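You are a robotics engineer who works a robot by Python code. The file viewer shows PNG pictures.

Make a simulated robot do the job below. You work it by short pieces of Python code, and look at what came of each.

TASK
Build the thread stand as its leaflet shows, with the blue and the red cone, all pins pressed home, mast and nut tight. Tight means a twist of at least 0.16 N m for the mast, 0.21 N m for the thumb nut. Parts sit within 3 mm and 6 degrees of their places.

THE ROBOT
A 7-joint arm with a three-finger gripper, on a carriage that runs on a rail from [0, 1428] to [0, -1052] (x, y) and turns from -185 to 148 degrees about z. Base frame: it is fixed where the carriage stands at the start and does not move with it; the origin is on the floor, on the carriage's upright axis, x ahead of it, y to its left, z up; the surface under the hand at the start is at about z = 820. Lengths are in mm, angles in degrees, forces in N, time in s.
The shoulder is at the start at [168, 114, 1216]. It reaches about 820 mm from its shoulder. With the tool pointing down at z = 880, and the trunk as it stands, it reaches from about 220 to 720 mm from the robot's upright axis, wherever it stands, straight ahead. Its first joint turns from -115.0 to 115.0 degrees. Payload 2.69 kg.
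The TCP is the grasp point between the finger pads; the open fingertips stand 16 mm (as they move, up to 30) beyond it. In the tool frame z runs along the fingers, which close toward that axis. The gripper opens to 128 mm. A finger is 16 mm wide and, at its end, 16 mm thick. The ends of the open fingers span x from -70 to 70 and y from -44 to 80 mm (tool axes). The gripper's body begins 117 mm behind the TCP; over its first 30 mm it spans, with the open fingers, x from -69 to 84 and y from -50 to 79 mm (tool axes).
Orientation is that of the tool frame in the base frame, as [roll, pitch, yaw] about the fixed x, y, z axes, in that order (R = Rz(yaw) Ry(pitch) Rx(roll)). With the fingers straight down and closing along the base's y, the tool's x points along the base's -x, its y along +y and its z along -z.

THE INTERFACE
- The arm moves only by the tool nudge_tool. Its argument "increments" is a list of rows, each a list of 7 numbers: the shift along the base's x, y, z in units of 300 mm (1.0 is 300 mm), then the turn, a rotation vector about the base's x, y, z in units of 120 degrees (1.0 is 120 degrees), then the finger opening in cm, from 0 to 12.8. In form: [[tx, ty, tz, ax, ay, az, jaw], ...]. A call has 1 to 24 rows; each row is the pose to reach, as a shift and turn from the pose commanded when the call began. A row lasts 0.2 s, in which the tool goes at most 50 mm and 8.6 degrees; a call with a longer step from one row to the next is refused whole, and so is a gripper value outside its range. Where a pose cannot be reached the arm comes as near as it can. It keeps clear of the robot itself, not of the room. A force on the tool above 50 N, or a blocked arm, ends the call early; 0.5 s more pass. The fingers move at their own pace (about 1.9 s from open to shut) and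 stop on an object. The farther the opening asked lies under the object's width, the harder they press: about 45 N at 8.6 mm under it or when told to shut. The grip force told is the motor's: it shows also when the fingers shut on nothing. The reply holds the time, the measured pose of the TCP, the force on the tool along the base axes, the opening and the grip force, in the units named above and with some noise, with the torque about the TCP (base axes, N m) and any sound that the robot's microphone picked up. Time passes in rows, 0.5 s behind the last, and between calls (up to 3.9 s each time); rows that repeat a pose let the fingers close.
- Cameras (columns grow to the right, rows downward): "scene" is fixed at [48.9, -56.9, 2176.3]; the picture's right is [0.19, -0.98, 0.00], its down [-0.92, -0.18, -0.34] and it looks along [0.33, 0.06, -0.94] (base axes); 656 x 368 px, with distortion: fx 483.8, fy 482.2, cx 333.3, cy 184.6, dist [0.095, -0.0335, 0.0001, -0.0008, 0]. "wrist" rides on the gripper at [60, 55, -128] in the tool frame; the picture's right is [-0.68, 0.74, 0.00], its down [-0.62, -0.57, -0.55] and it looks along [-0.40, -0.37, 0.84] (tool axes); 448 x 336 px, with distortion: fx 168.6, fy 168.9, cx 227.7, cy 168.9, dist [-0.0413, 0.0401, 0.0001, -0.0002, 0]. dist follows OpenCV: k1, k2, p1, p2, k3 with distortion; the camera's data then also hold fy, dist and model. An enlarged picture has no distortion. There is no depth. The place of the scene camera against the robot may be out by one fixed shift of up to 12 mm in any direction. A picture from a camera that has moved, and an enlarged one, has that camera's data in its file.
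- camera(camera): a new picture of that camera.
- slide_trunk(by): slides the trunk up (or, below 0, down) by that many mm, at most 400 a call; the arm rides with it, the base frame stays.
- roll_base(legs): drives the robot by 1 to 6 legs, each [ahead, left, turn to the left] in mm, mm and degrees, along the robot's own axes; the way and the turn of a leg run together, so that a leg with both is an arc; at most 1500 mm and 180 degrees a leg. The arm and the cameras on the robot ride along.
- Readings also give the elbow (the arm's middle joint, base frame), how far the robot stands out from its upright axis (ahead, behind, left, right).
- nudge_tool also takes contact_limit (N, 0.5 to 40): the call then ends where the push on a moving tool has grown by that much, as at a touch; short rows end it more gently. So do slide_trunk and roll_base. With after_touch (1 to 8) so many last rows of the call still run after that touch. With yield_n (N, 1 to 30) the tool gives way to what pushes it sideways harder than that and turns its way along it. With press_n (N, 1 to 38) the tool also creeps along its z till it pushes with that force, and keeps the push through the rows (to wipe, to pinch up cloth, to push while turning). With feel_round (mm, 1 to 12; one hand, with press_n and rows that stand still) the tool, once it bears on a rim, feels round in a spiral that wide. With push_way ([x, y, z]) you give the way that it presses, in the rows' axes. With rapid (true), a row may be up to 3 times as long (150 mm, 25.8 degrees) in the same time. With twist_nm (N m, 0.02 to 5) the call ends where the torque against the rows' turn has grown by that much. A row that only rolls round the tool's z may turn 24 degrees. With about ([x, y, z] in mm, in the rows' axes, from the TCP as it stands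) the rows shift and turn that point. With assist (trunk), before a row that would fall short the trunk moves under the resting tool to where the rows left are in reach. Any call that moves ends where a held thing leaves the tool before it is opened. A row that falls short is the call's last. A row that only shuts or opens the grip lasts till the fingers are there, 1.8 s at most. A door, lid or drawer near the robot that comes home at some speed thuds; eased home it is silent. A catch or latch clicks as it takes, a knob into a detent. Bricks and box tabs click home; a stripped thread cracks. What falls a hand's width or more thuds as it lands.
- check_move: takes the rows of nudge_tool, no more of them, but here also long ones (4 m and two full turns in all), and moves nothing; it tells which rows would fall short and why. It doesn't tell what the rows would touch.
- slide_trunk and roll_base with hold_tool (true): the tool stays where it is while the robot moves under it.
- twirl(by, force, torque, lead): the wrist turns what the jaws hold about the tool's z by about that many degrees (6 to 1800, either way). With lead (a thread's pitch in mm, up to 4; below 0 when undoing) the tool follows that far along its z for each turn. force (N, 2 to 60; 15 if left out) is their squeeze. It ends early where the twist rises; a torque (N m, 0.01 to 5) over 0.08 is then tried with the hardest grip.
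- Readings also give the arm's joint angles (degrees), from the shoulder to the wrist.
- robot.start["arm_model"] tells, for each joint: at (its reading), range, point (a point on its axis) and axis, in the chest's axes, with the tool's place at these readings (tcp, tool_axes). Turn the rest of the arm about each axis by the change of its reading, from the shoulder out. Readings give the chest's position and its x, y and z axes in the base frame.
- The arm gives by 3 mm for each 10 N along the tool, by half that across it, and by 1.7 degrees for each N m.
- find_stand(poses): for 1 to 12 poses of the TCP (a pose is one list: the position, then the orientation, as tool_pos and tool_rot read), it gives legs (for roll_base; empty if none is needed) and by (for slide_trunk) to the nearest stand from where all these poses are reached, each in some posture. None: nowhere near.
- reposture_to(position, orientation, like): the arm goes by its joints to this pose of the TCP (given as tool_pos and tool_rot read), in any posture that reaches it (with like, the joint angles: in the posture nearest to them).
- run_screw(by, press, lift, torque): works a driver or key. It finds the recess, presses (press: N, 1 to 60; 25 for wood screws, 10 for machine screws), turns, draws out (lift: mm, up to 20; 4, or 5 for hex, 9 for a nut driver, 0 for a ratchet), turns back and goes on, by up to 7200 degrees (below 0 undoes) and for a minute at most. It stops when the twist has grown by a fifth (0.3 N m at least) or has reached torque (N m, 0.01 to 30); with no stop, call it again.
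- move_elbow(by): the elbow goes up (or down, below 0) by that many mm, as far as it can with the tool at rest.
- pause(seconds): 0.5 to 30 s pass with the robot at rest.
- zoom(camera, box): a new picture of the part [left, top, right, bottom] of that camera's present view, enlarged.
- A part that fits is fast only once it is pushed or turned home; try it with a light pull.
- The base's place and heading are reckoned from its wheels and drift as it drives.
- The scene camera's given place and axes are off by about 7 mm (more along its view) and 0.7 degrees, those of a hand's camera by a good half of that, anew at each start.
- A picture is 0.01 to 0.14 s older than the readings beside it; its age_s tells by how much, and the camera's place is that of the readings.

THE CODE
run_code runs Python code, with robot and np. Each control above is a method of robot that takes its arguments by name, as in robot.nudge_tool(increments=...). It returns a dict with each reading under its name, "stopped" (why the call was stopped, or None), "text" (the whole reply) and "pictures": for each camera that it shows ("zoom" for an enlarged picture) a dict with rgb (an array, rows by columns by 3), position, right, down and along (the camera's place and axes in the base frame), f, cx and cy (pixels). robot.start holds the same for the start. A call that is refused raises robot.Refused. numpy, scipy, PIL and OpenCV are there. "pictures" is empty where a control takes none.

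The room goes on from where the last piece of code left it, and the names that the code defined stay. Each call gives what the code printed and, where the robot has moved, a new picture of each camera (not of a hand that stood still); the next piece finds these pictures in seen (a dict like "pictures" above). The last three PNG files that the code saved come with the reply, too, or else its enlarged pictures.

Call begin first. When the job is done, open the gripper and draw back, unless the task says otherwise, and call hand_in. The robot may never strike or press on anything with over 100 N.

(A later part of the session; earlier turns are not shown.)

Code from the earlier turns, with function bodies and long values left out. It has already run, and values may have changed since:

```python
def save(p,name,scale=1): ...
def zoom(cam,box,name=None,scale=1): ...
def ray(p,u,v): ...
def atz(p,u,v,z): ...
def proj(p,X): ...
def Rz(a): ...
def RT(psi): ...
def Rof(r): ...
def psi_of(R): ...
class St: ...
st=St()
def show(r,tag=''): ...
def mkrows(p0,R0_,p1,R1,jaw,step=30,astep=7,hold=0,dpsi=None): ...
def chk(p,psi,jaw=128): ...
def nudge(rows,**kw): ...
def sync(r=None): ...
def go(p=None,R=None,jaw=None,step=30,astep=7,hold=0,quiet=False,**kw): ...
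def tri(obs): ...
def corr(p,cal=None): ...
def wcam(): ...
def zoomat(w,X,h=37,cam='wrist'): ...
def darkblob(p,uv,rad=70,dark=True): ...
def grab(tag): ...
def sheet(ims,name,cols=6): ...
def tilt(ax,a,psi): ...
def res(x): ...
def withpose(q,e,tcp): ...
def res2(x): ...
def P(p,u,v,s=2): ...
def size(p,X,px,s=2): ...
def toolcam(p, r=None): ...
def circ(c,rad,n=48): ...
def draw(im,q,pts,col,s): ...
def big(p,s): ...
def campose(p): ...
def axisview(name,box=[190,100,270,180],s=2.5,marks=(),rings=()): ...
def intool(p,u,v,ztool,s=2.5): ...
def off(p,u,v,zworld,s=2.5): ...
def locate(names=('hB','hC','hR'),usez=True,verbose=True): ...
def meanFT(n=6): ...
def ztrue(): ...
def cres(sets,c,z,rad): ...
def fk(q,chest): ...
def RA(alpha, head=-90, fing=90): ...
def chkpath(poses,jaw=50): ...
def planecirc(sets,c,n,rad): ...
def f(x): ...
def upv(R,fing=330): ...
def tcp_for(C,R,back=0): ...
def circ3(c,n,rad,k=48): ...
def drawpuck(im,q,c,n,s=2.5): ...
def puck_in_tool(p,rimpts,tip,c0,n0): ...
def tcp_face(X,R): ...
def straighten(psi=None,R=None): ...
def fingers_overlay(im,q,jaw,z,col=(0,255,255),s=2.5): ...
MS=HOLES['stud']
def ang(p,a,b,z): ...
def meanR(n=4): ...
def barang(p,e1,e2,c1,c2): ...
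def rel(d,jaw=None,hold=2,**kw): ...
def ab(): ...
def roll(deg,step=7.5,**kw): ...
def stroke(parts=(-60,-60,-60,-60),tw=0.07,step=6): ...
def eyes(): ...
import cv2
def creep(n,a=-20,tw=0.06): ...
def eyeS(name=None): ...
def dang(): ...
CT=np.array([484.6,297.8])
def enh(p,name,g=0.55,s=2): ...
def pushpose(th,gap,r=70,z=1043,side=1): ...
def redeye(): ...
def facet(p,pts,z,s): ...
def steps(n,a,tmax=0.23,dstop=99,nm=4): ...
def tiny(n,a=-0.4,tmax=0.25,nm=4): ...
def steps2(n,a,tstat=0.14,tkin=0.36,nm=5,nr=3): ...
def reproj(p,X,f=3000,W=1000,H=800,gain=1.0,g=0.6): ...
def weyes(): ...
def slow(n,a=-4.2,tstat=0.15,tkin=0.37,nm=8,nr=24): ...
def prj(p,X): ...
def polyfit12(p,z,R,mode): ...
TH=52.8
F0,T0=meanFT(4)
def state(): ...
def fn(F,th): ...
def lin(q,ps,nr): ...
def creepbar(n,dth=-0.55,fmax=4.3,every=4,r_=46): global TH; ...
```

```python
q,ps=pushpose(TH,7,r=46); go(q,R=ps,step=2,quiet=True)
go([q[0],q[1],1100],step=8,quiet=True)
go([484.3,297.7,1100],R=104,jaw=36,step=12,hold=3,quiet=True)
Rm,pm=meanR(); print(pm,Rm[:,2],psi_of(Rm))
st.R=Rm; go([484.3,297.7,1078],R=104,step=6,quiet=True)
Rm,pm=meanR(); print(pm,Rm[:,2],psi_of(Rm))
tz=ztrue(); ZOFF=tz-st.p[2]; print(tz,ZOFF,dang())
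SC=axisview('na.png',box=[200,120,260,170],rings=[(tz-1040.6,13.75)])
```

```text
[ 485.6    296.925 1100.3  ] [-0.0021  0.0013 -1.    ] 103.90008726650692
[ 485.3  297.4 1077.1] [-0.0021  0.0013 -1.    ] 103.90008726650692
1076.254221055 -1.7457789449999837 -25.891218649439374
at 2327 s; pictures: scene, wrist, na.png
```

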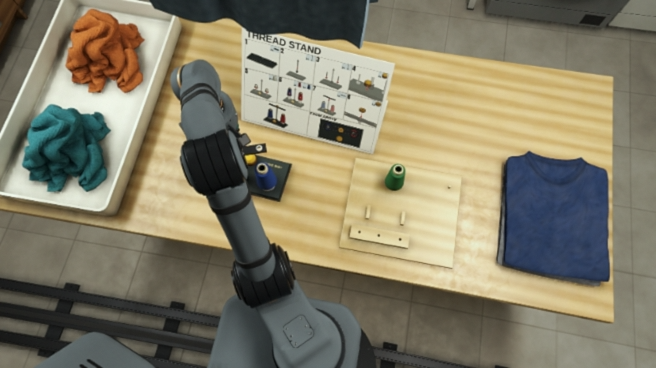

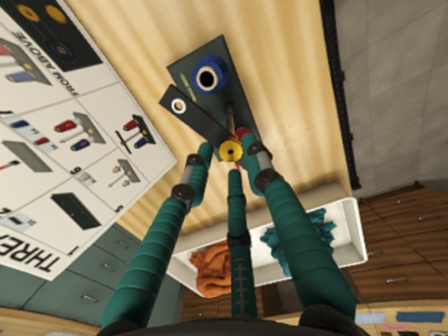

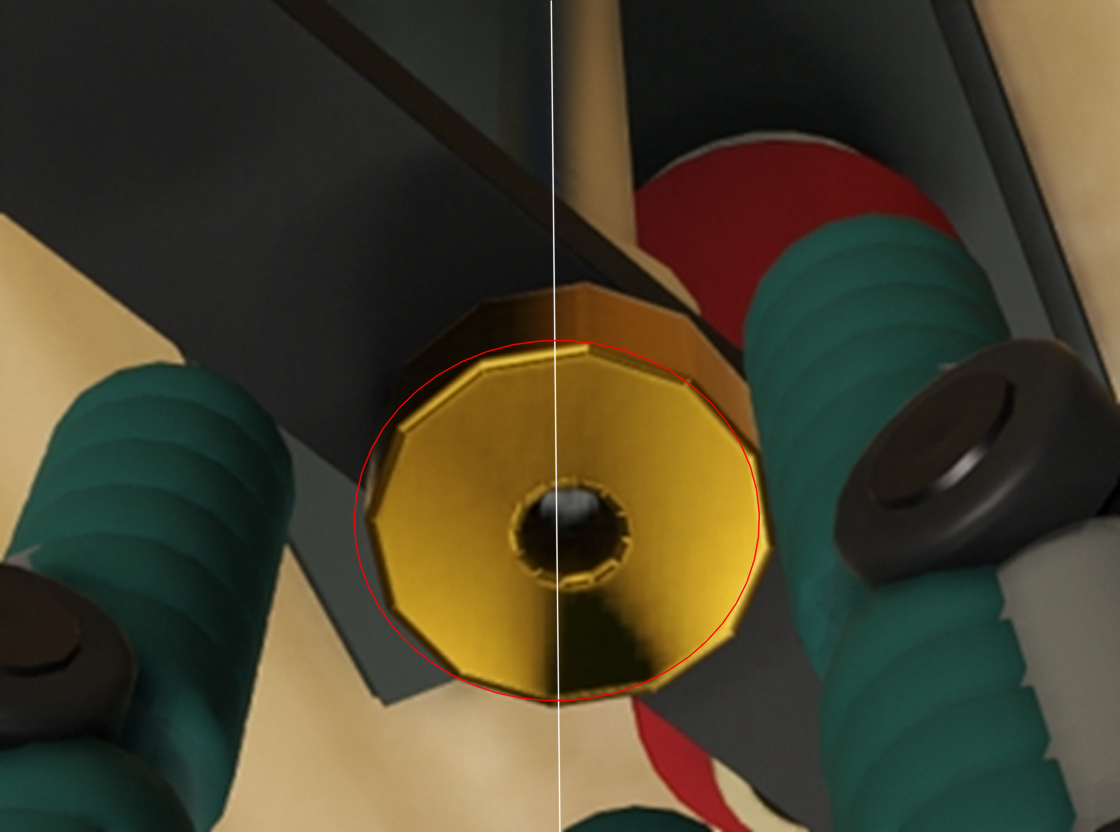

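```python
d=off(SC,571,533,1040.6); print(d)
go([484.3+0.6*d[0],297.7+0.6*d[1],1060],step=4,quiet=True,hold=2); print(ztrue())
go(jaw=21,hold=6,quiet=True); go(jaw=0,hold=3,quiet=True); print(meanFT(4),dang())
def slow(n,a=-3.0,tstat=0.2,tkin=0.42,nm=7,nr=24):
    for i in range(n):
        rows=[[0,0,0,0,0,a*j/nr/120,st.jaw/10] for j in range(1,nr+1)]
        r=nudge(rows)
        if r['stopped']: print('stopped',r['stopped']); sync(r)
        else: st.R=Rz(a)@st.R
        T=[r['torque'][2]]; Fs=[]; txt=r['text']
        for k in range(nm):
            rr=robot.pause(seconds=.5); T.append(rr['torque'][2]); Fs.append(rr['ft_force']); txt+=rr['text']
        st.r=rr; F=np.mean(Fs,0); ts=np.mean(T[3:])
        print(round(psi_of(Rof(rr)),1),T[:4],round(ts,3),F.round(1),rr['width'],'bar',round(dang(),1),[float(x) for x in weyes()],[l for l in txt.split('\n') if any(k in l for k in('sound','heard','crack','click'))])
        if r['stopped'] or ts>tstat or T[0]>tkin: return False
        if np.linalg.norm(F)>2.5: rel([F[0]*0.12,F[1]*0.12,F[2]*0.2])
    return True
slow(17)
SE=axisview('nb.png',box=[200,125,260,175],rings=[(18.4,13.75)])
```

```text
[-0.6853  0.8693]
1059.33393609
(array([2.6025, 0.565 , 0.4325]), array([ 0.0025, -0.005 ,  0.01  ])) -25.583722369406047
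101.5 [0.2, 0.24, 0.14, 0.11] 0.112 [0.8 0.1 0.2] 26.4 bar -24.5 [156.8] []
98.6 [0.18, 0.16, 0.12, 0.13] 0.108 [ 0.2  0.1 -0.1] 26.4 bar -23.5 [157.6, 155.9] []
95.6 [0.21, 0.15, 0.16, 0.1] 0.114 [ 0.  -0.2  0.1] 26.6 bar -22.5 [157.7, 158.9] []
92.3 [0.32, 0.22, 0.13, 0.11] 0.114 [0.5 0.  0.2] 26.6 bar -21.2 [159.3, -19.3] []
89.5 [0.28, 0.15, 0.13, 0.17] 0.12 [0.5 0.3 0.1] 26.6 bar -20.2 [-19.5, 128.7, -18.2] []
86.3 [0.36, 0.25, 0.18, 0.16] 0.134 [2.3 0.1 0.5] 26.6 bar -18.9 [-18.2, -17.1] []
83.2 [0.35, 0.19, 0.12, 0.15] 0.13 [ 0.3  0.1 -0. ] 26.6 bar -18.1 [-17.3, -16.1] []
80.5 [0.3, 0.2, 0.12, 0.16] 0.138 [-0.1  0.2 -0.3] 26.6 bar -17.1 [-15.8, -15.5] []
77.7 [0.22, 0.15, 0.11, 0.13] 0.124 [-0. -0.  0.] 26.6 bar -16.1 [-15.9, 138.5, -13.5] []
74.7 [0.19, 0.23, 0.15, 0.13] 0.144 [-0.  -0.4  0. ] 26.6 bar -15.0 [-13.9, -13.3] []
71.4 [0.23, 0.17, 0.15, 0.16] 0.138 [ 0.6 -2.4 -0.2] 26.6 bar -14.0 [-13.3, -11.5] []
68.2 [0.39, 0.23, 0.18, 0.18] 0.154 [ 0.3 -2.7 -0. ] 26.6 bar -12.7 [-11.5, 147.6, -11.2] []
65.5 [0.22, 0.24, 0.15, 0.17] 0.154 [ 0.5 -2.7 -0.1] 26.6 bar -11.6 [-11.6, -9.1] []
62.5 [0.3, 0.22, 0.18, 0.16] 0.148 [ 0.1 -0.2 -0.3] 26.6 bar -10.5 [-10.0, -8.2] []
59.4 [0.33, 0.2, 0.13, 0.18] 0.158 [ 0.3 -0.3 -0. ] 26.6 bar -9.5 [-8.9, -7.2] []
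56.6 [0.2, 0.18, 0.15, 0.15] 0.158 [-0.2  0.1  0.4] 26.6 bar -8.4 [-7.6, -6.8, 123.6] []
53.7 [0.21, 0.15, 0.16, 0.2] 0.156 [-0.3  0.2 -0.1] 26.6 bar -7.4 [-7.5, -5.1] []
at 2480 s; pictures: scene, wrist, nb.png
```

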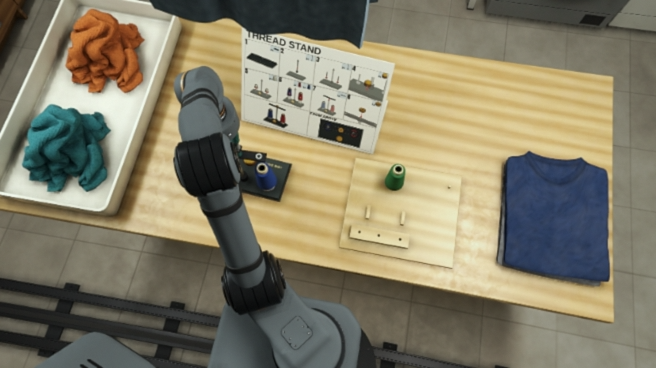

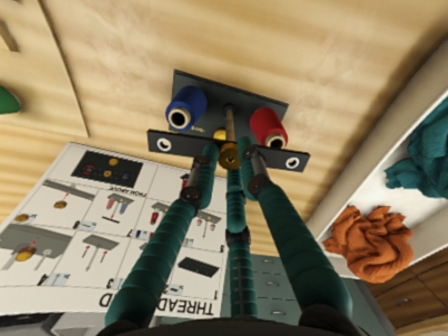

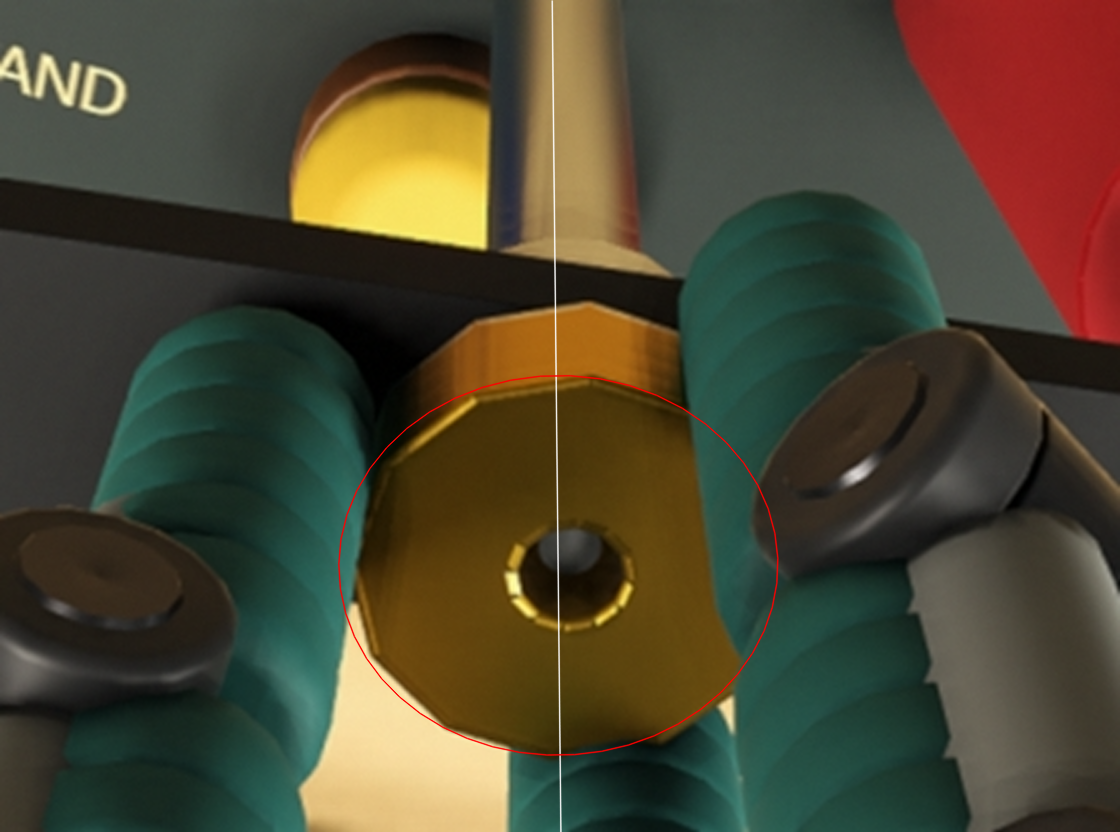

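```python
slow(14,a=-1.0,nr=10,tstat=0.22,tkin=0.40)
SE=axisview('nb.png',box=[200,125,260,175],rings=[(18.4,13.75)])
```

```text
52.6 [0.27, 0.2, 0.15, 0.18] 0.15 [-0.5  1.7 -0. ] 26.6 bar -7.0 [-6.4, -5.4] []
51.6 [0.21, 0.24, 0.18, 0.12] 0.132 [ 0.2 -0.1  0.1] 26.6 bar -6.8 [-5.9, -5.1] []
50.7 [0.21, 0.17, 0.18, 0.17] 0.146 [0.2 0.3 0.2] 26.6 bar -6.4 [-6.7, -3.5] []
49.7 [0.13, 0.14, 0.17, 0.19] 0.164 [-0.1 -0.2  0. ] 26.6 bar -6.0 [-4.7, -5.1] []
48.6 [0.26, 0.17, 0.17, 0.21] 0.162 [0.  0.  3.4] 26.6 bar -5.8 [-5.1, -3.9] []
47.6 [0.23, 0.22, 0.17, 0.19] 0.148 [-0.5 -0.3  0. ] 26.6 bar -5.5 [-5.9, -2.6] []
46.7 [0.27, 0.19, 0.2, 0.16] 0.16 [-0.3  0.9  0.5] 26.6 bar -5.0 [-5.4, -2.3] []
45.7 [0.24, 0.16, 0.18, 0.16] 0.146 [-0.2  0.6 -0.1] 26.6 bar -4.7 [-4.2, -3.0] []
44.7 [0.26, 0.19, 0.18, 0.19] 0.172 [ 0.1 -0.2 -0.1] 26.6 bar -4.3 [-3.1, -3.3] []
43.7 [0.22, 0.19, 0.2, 0.18] 0.158 [ 0.   0.1 -0.1] 26.6 bar -4.0 [-3.4, -2.1] []
43.5 [0.48, 0.5, 0.5, 0.47] 0.522 [ 0.4 -0.2  0.5] 26.6 bar -3.9 [-3.3, -2.2] []
at 2546 s; pictures: scene, wrist, nb.png
```

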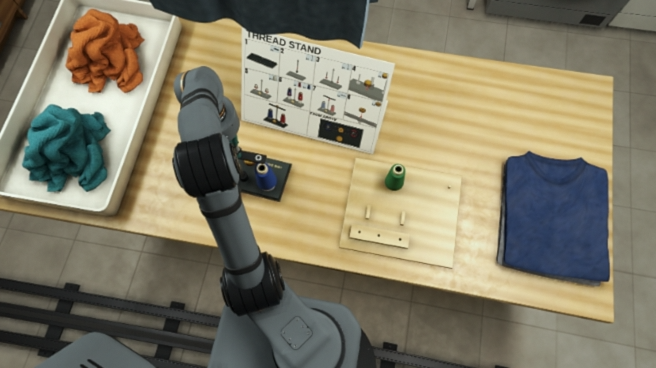

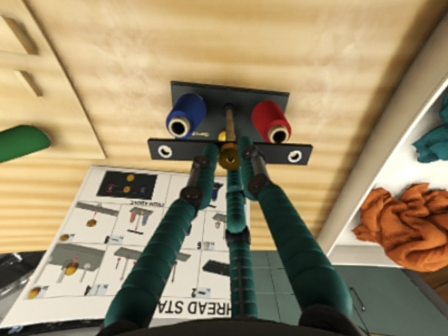

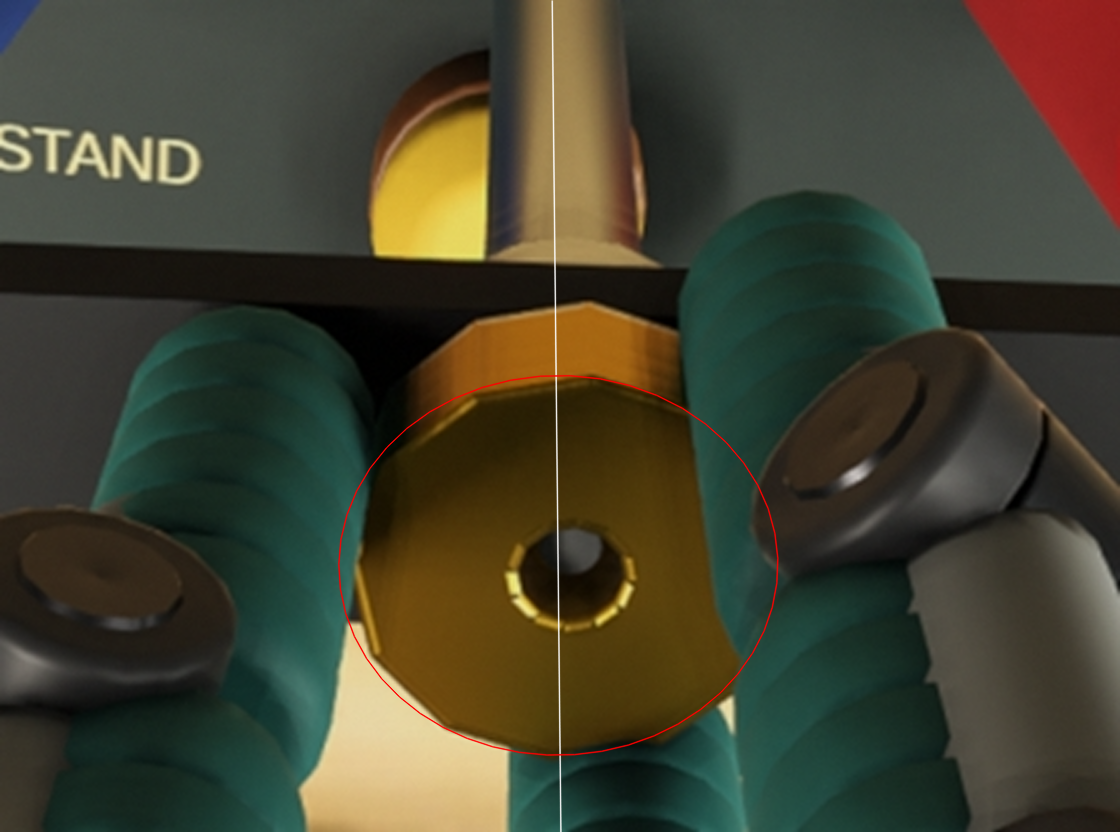

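```python
print(meanFT(4))
r=nudge([[0,0,0,0,0,0.25/120,st.jaw/10]]); st.R=Rz(0.25)@st.R; print(meanFT(2))
go(jaw=36,hold=7)
Rm,pm=meanR(); st.R=Rm; st.p=pm; PSI_G=psi_of(Rm); print(pm,PSI_G)
go([pm[0],pm[1],1075],R=RT(PSI_G),step=4,quiet=True)
go([485,297.7,1130],R=45,step=10,quiet=True)
tz=ztrue(); ZOFF=tz-st.p[2]; print(tz,ZOFF,weyes(),dang())
TH=1.4; print(state())
BA=zoom('wrist',[140,60,330,202],'ba.png',2.5)
```

```text
(array([ 0.3075, -0.17  ,  0.04  ]), array([0.0075, 0.025 , 0.4625]))
(array([0.255, 0.12 , 0.04 ]), array([-0.015,  0.045,  0.375]))
 t 2551.7 pos [ 484.3  296.5 1060.4] psi 42.5 zax [0.003, 0.005, -1.0] F [-0.4, 0.0, -0.4] T [-0.01, 0.01, -0.04] w 36.2 gf 0.0 stop None
   | mean force: [0.05, -0.06, 0.09]
   | joints allow a turn about the tool's z of: [220.0, -150.0]
[ 484.3  296.5 1060.4] 42.525261795292785
1129.358446265 -0.6415537349998885 [-4.3, -1.7] -3.976967803943121
{'foot': (np.float64(0.6), [487.4, 298.1], np.float64(12.78)), 'nut': (np.float64(26.0), [487.2, 297.9], np.float64(13.98)), 'bar': 1.95}
at 2557 s; pictures: scene, wrist, ba.png
```

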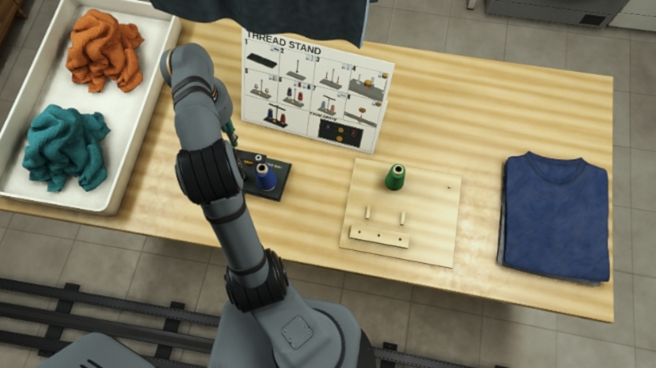

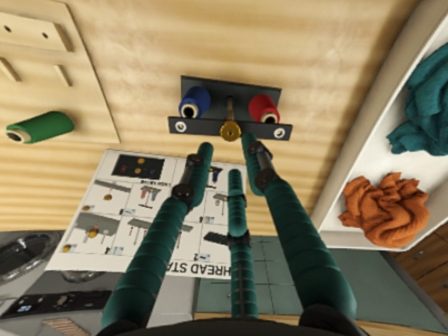

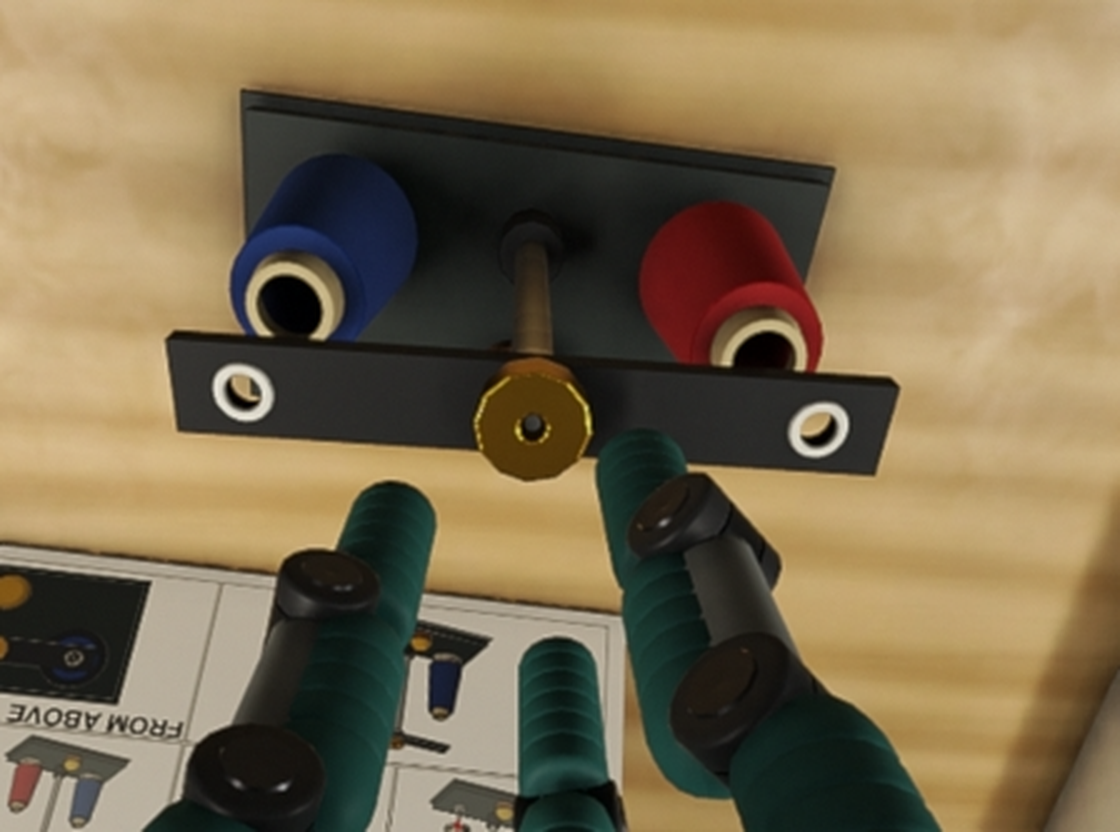

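```python
barang(BA,(243,392),(819,429),(241,89),(835,168))
def pushpose(th,gap,r=70,z=1043):
    t=np.radians(th); u=-np.array([np.sin(t),np.cos(t)]); n=-np.array([-np.cos(t),np.sin(t)])
    q=CT+r*u+(12+17.2+gap)*n
    return np.array([q[0],q[1],z]),90-th
def fn(F,th):
    t=np.radians(th); return -float(np.dot((F-F0)[:2],[-np.cos(t),np.sin(t)]))
TH=1.1
q,ps=pushpose(TH,11,r=60); print(q,ps)
go([q[0],q[1],1100],R=ps,jaw=8,step=12,hold=3,quiet=True)
Rm,pm=meanR(); print(pm,Rm[:,2]); st.R=Rm
go([q[0],q[1],1070],R=ps,jaw=0,step=8,hold=2,quiet=True)
axisview('na.png',box=[170,80,330,200],rings=[(st.p[2]+ZOFF-1027.3,17.2)]);
print(weyes())
```

```text
bar 1.22 [486.214  226.1004] [489.2714 369.907 ] plate 4.28 [438.401  182.2848] [456.1695 419.6578]
[ 523.6407  237.0393 1043.    ] 88.9
[ 523.3  237.3 1100.6] [ 0.0017 -0.0018 -1.    ]
[-3.9, -1.7]
at 2562 s; pictures: scene, wrist, na.png
```

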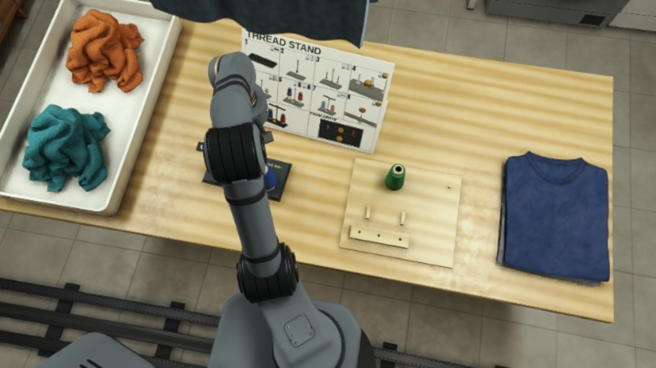

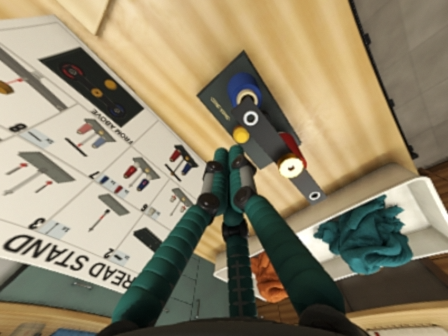

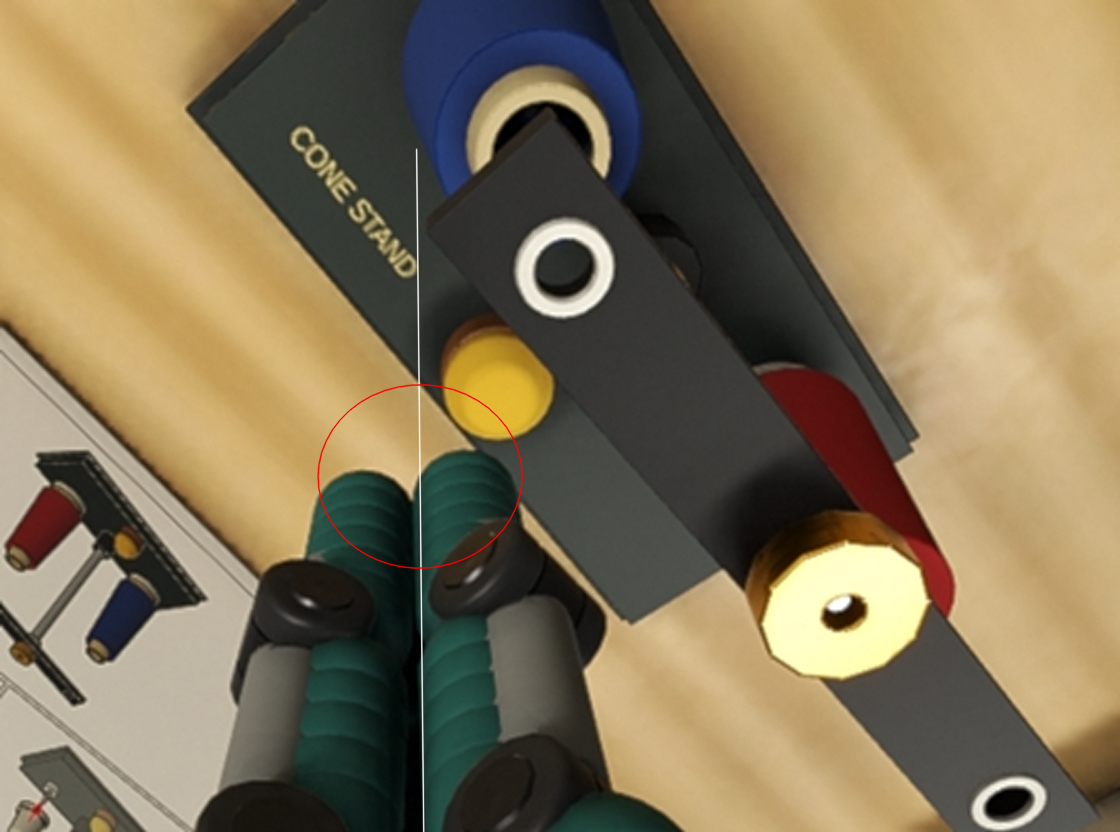

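```python
go(q,step=3,contact_limit=3)
F0,T0=meanFT(4); print(F0)
def eyes2():
    w=wcam(); X=[]
    for s in (-1,1):
        t=np.radians(TH); u,v=prj(corr(w),np.array([MS[0]+s*72*np.sin(t),MS[1]+s*72*np.cos(t),1027.8]))
        p=zoom('wrist',[int(u-24),int(v-18),int(u+24),int(v+18)]); rgb=p['rgb'].astype(int)
        m=((rgb.min(2)>150)&(rgb.max(2)-rgb.min(2)<35)).astype(np.uint8)
        n,lab,stats,cen=cv2.connectedComponentsWithStats(m); best=None
        for i in range(1,n):
            x,y,ww,hh,a=stats[i]
            if x==0 or y==0 or x+ww>=m.shape[1] or y+hh>=m.shape[0] or a<1000: continue
            best=atz(corr(p),x+(ww-1)/2,y+(hh-1)/2,1027.8)[:2]
        X.append(best)
    if X[0] is None or X[1] is None: return np.nan,X
    d=X[1]-X[0]; return round(float(np.degrees(np.arctan2(d[0],d[1]))),2),((X[0]+X[1])/2).round(1),round(float(np.linalg.norm(d)),1)
A0=eyes2(); print(A0)
for g in [7,5,4,3,2.5,2,1.5,1,0.5,0,-0.5,-1,-1.5,-2]:
    q,ps=pushpose(TH,g,r=60); r=lin(q,ps,6); F,Tq=meanFT(1); GAP=g; e=eyes2()
    print(g,round(fn(np.array(r['ft_force']),TH),2),round(fn(F,TH),2),e)
    if fn(F,TH)>0.9 or e[0]>A0[0]+0.5: break
for i in range(10):
    if e[0]>A0[0]+2.75: break
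    TH+=0.4; q,ps=pushpose(TH,GAP,r=60); r=lin(q,ps,20); F,Tq=meanFT(3); e=eyes2()
    print(round(TH,1),round(fn(np.array(r['ft_force']),TH),2),round(fn(F,TH),2),e)
    if fn(F,TH)>3.5: break
save(wcam(),'w.png',2)
```

```text
t 2564.2 pos [ 524.7  236.2 1043. ] psi 88.9 zax [0.002, -0.002, -1.0] F [0.0, 0.1, -0.5] T [-0.04, 0.02, 0.0] w 2.1 gf 45.1 stop None
   | joints allow a turn about the tool's z of: [270.0, -100.0]
[-0.1425 -0.035  -0.145 ]
(1.34, array([487. , 298.2]), 144.9)
7 0.13 -0.22 (1.43, array([486.7, 298.2]), 144.8)
5 -0.06 0.03 (1.35, array([486.4, 299. ]), 145.2)
4 0.34 0.06 (1.37, array([486.3, 299. ]), 145.1)
3 0.44 0.1 (1.42, array([486.4, 299.1]), 145.4)
2.5 -0.56 0.26 (1.4, array([486.8, 299.6]), 145.3)
2 0.73 -0.19 (1.46, array([486.8, 299.4]), 145.5)
1.5 0.06 -0.05 (1.36, array([486.5, 297.8]), 144.8)
1 0.86 0.18 (1.3, array([487. , 297.7]), 144.8)
0.5 1.03 -0.01 (1.31, array([486.6, 299.3]), 145.7)
0 -0.26 0.01 (1.31, array([486.6, 299.3]), 145.7)
-0.5 0.34 0.1 (1.43, array([486.6, 299.2]), 145.7)
-1 1.45 0.65 (1.77, array([487. , 297.3]), 145.1)
-1.5 1.04 1.28 (1.98, array([486. , 297.1]), 144.7)
1.5 0.42 0.52 (2.73, array([486.4, 297.9]), 145.2)
1.9 -0.28 0.26 (2.86, array([488.8, 299.1]), 146.8)
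2.3 1.04 0.54 (3.43, array([486.5, 298.9]), 145.0)
2.7 0.96 1.22 (3.99, array([485.8, 298. ]), 145.3)
3.1 -0.16 0.42 (4.23, array([487.2, 297.7]), 146.1)
at 2620 s; pictures: scene, wrist, w.png
```

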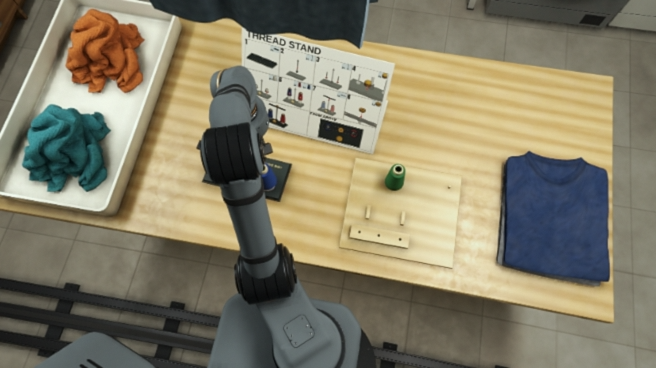

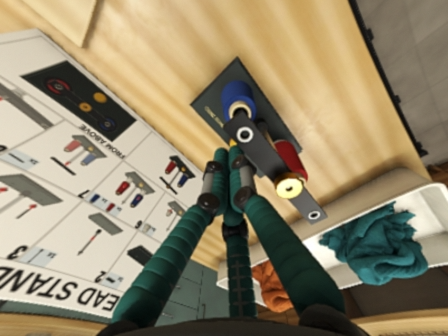

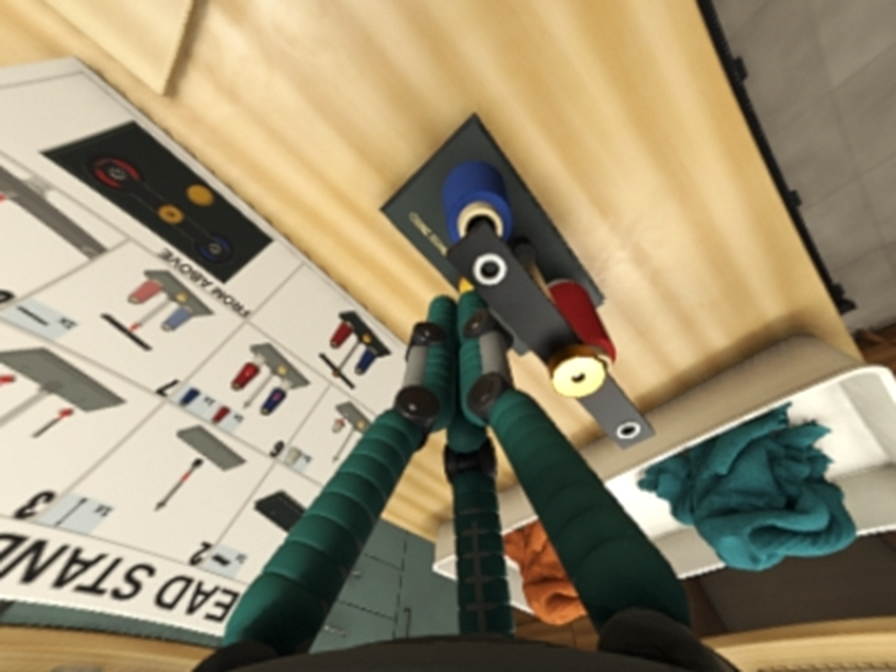

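```python
q,ps=pushpose(TH,8,r=60); go(q,R=ps,step=2,quiet=True)
go([q[0],q[1],1110],step=8,quiet=True)
go([485,297.7,1130],R=45,jaw=36,step=10,hold=3,quiet=True)
tz=ztrue(); ZOFF=tz-st.p[2]; print(tz,ZOFF,weyes(),dang())
TH=4.2; print(state()); print(eyes2())
BA=zoom('wrist',[140,60,330,202],'ba.png',2.5)
enh(last_foot,'ft1.png'); save(last_nut,'nt1.png',2)
```

```text
1128.57853412 -1.4214658799999143 [-0.6, 0.9] -0.9567535126276572
{'foot': (np.float64(29.5), [487.2, 297.9], np.float64(12.77)), 'nut': (np.float64(25.5), [486.8, 297.8], np.float64(13.97)), 'bar': 4.91}
(4.3, array([487.6, 297.9]), 143.9)
at 2625 s; pictures: scene, wrist, ba.png, ft1.png, nt1.png
```

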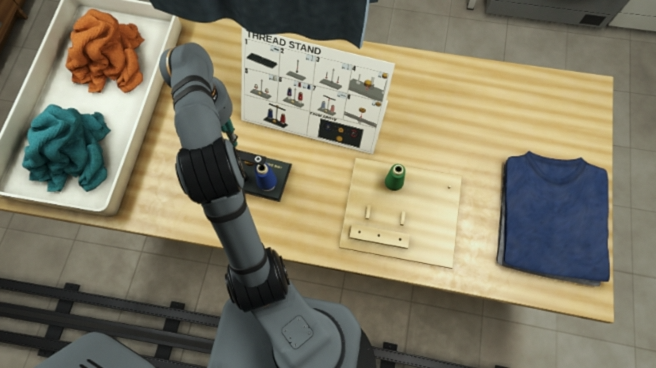

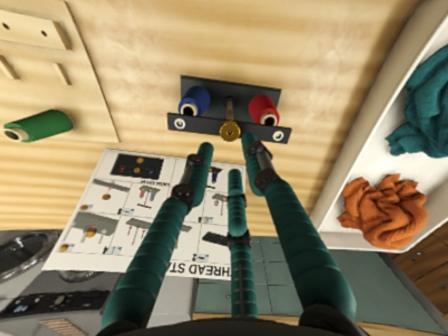

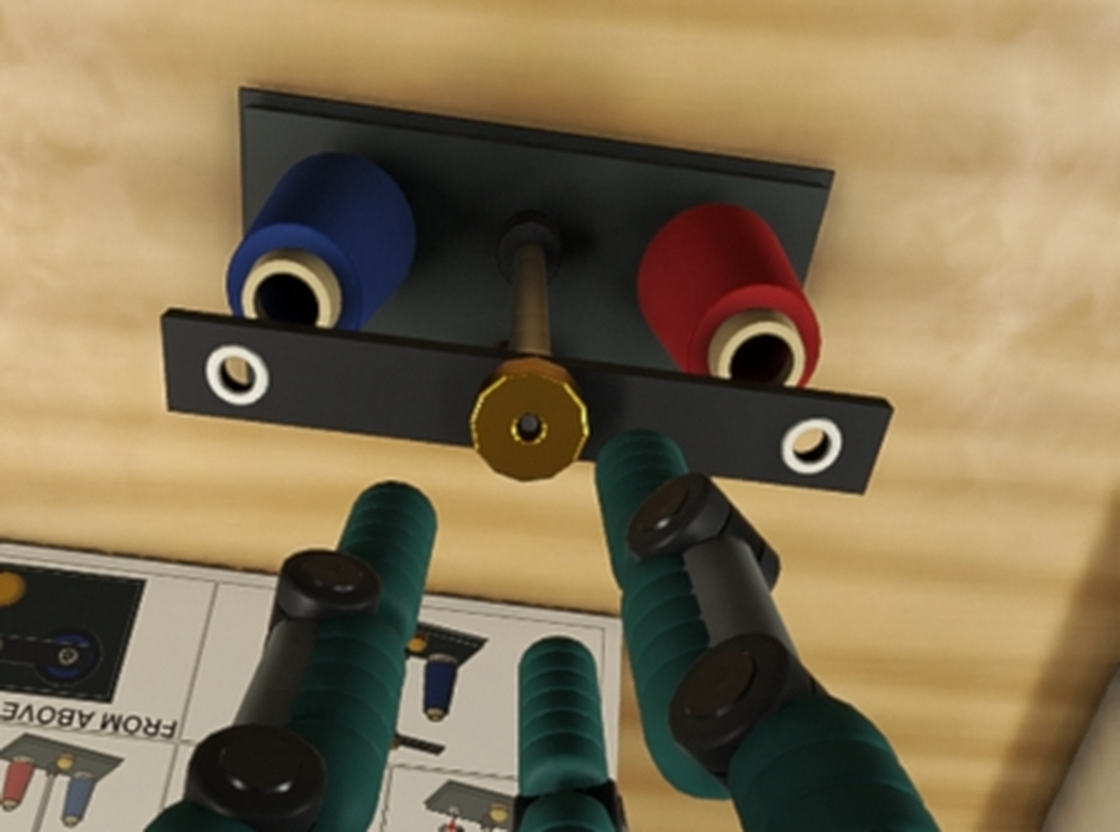

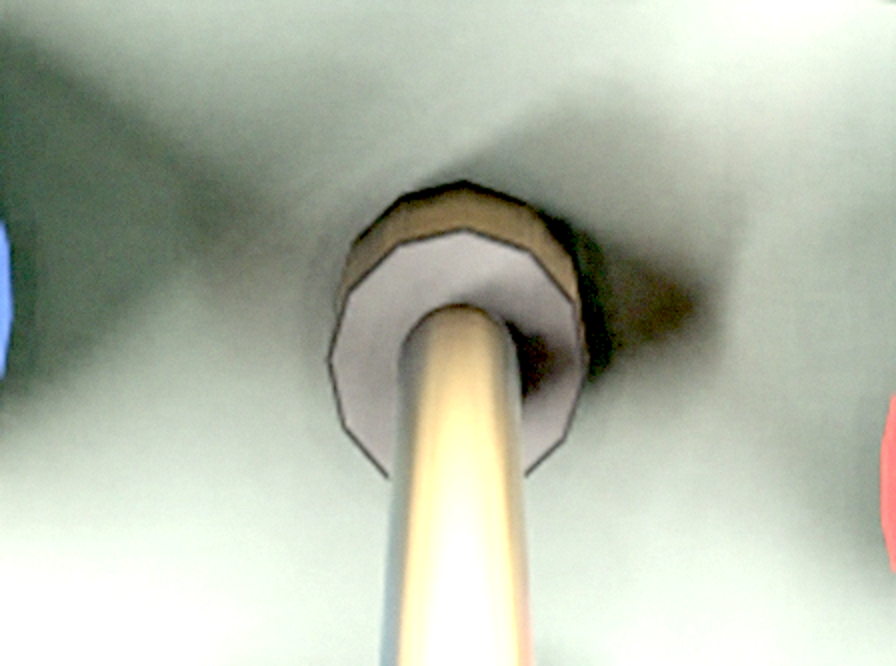

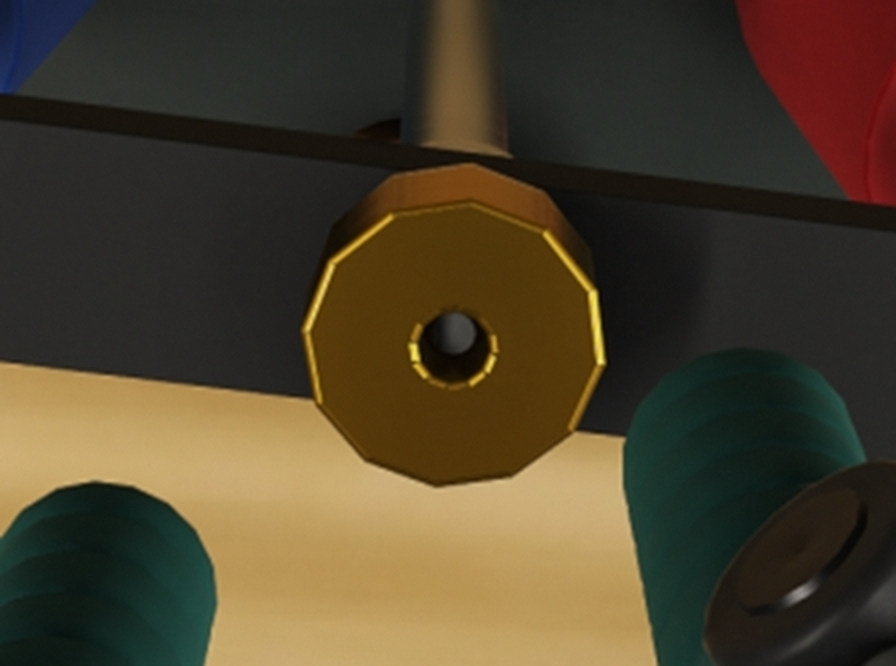

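```python
barang(BA,(237,375),(811,446),(240,87),(834,171))
robot.pause(seconds=30)
print(state(), eyes2())
go([430,297.7,1150],R=45,jaw=60,step=15,quiet=True)
go([360,297.7,1090],R=45,step=15,quiet=True)
V1=zoom('wrist',[130,100,340,258],'v1.png',2.5)
go([380,297.7,1150],R=45,step=15,quiet=True)
go([450,-30,1150],R=0,jaw=100,step=25,hold=3)
zoom('scene',[185,125,305,205],'v2.png',2)
save(robot.camera(camera='scene')['pictures']['scene'],'sc.png',2)
```

```text
bar 4.28 [482.0321 226.1014] [492.7513 369.2401] plate 4.29 [438.2556 182.1488] [456.0441 419.1857]
{'foot': (np.float64(30.0), [487.2, 297.8], np.float64(12.78)), 'nut': (np.float64(25.9), [486.8, 297.7], np.float64(13.98)), 'bar': 4.91} (4.27, array([487.6, 297.8]), 143.9)
 t 2663.3 pos [ 450.1  -31.3 1151.1] psi -0.2 zax [-0.005, 0.002, -1.0] F [-1.0, 0.1, 0.1] T [-0.01, 0.0, 0.02] w 100.1 gf 0.1 stop None
   | mean force: [0.17, -0.4, 0.27]
   | joints allow a turn about the tool's z of: [220.0, -140.0]
at 2663 s; pictures: scene, wrist, v1.png, v2.png, sc.png
```

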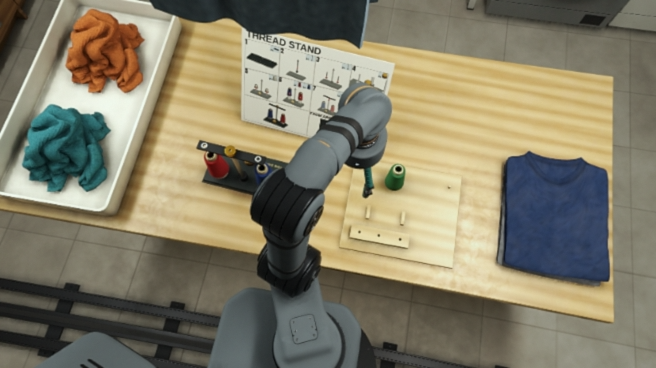

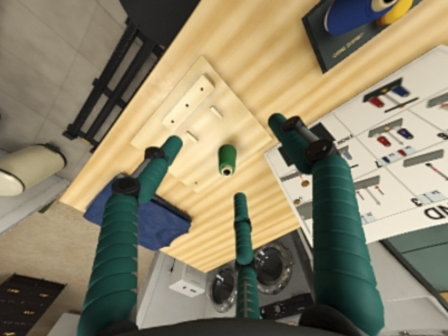

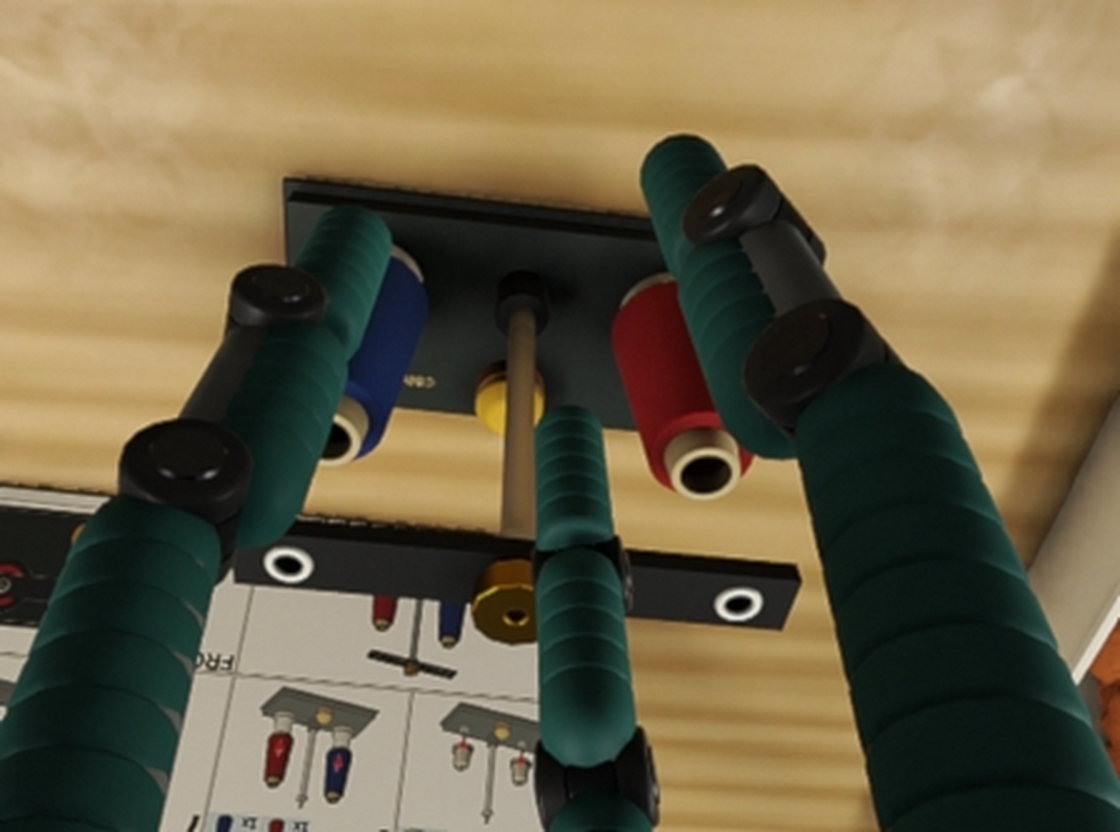

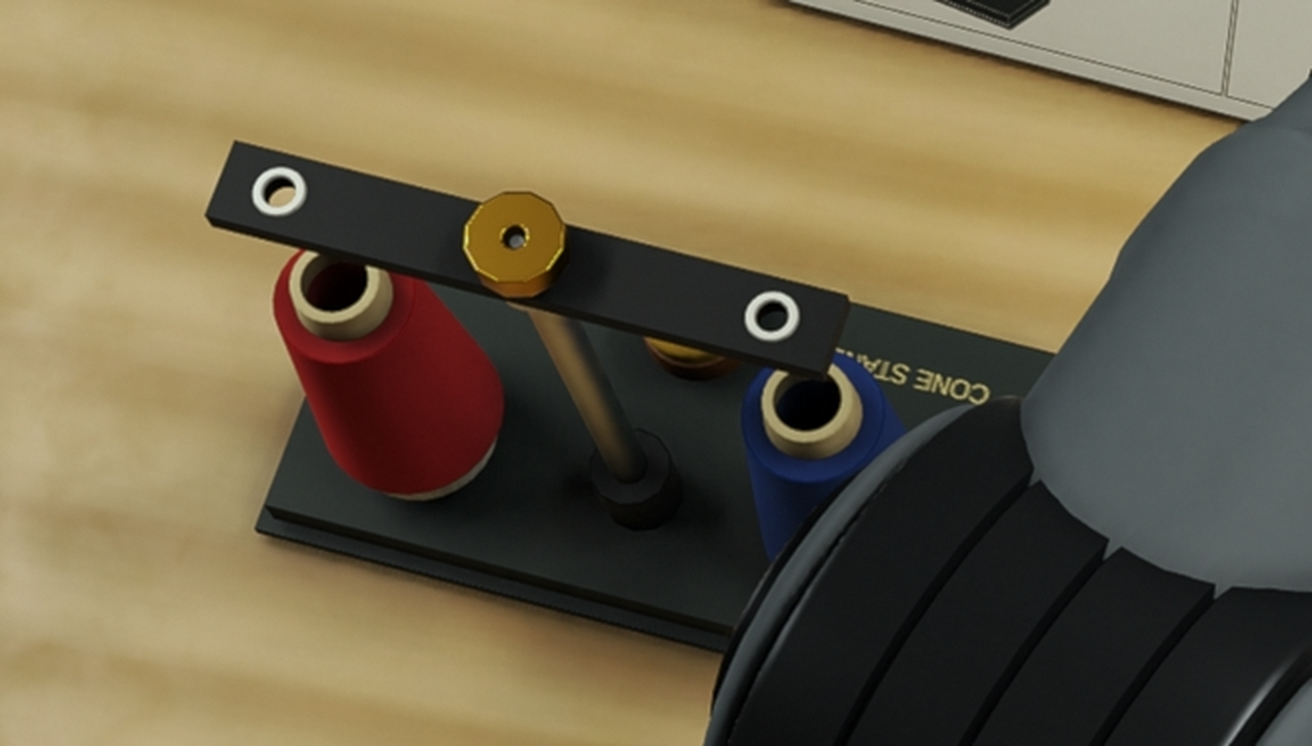

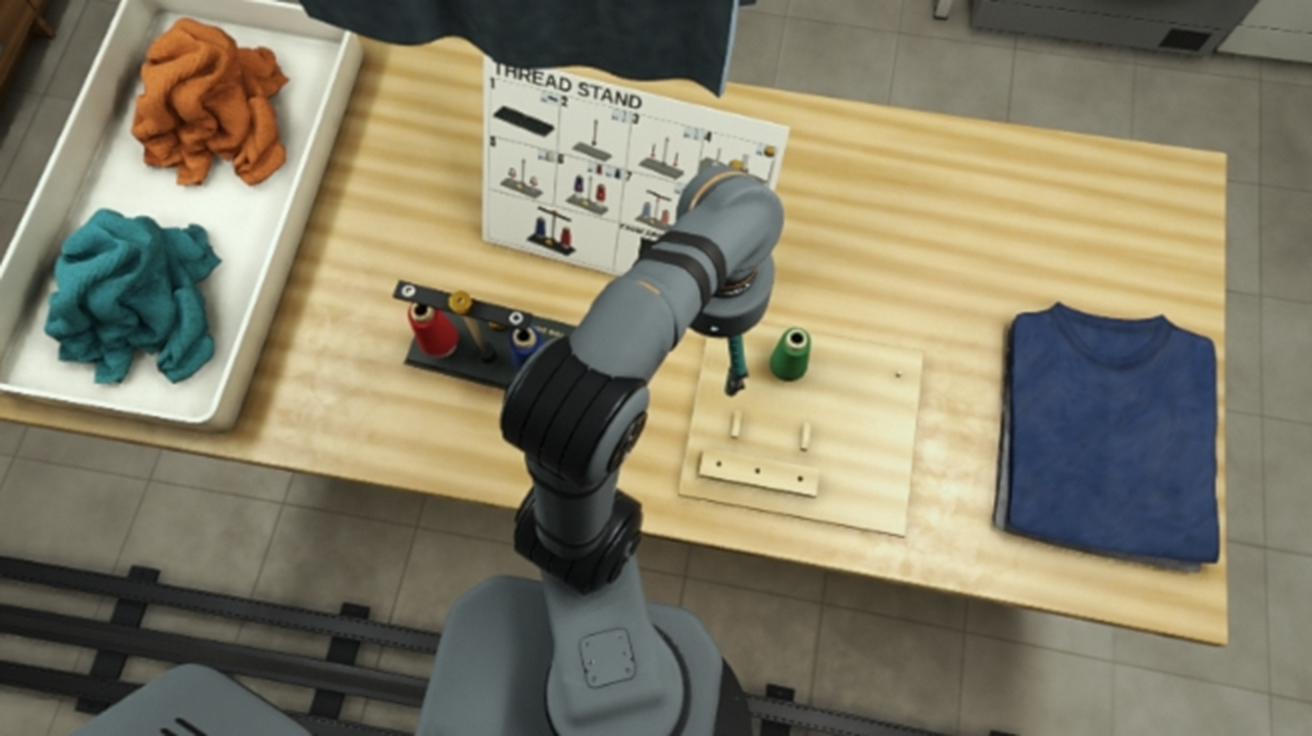

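```python
go([450,-200,1150],step=25)
zoom('scene',[185,125,305,205],'v2.png',2);
```

```text
t 2665.2 pos [ 449.9 -198.2 1150.1] psi -0.2 zax [-0.005, 0.002, -1.0] F [-0.6, -0.2, 0.2] T [-0.02, 0.0, 0.01] w 100.1 gf 0.1 stop None
   | joints allow a turn about the tool's z of: [250.0, -120.0]
at 2665 s; pictures: scene, wrist, v2.png
```

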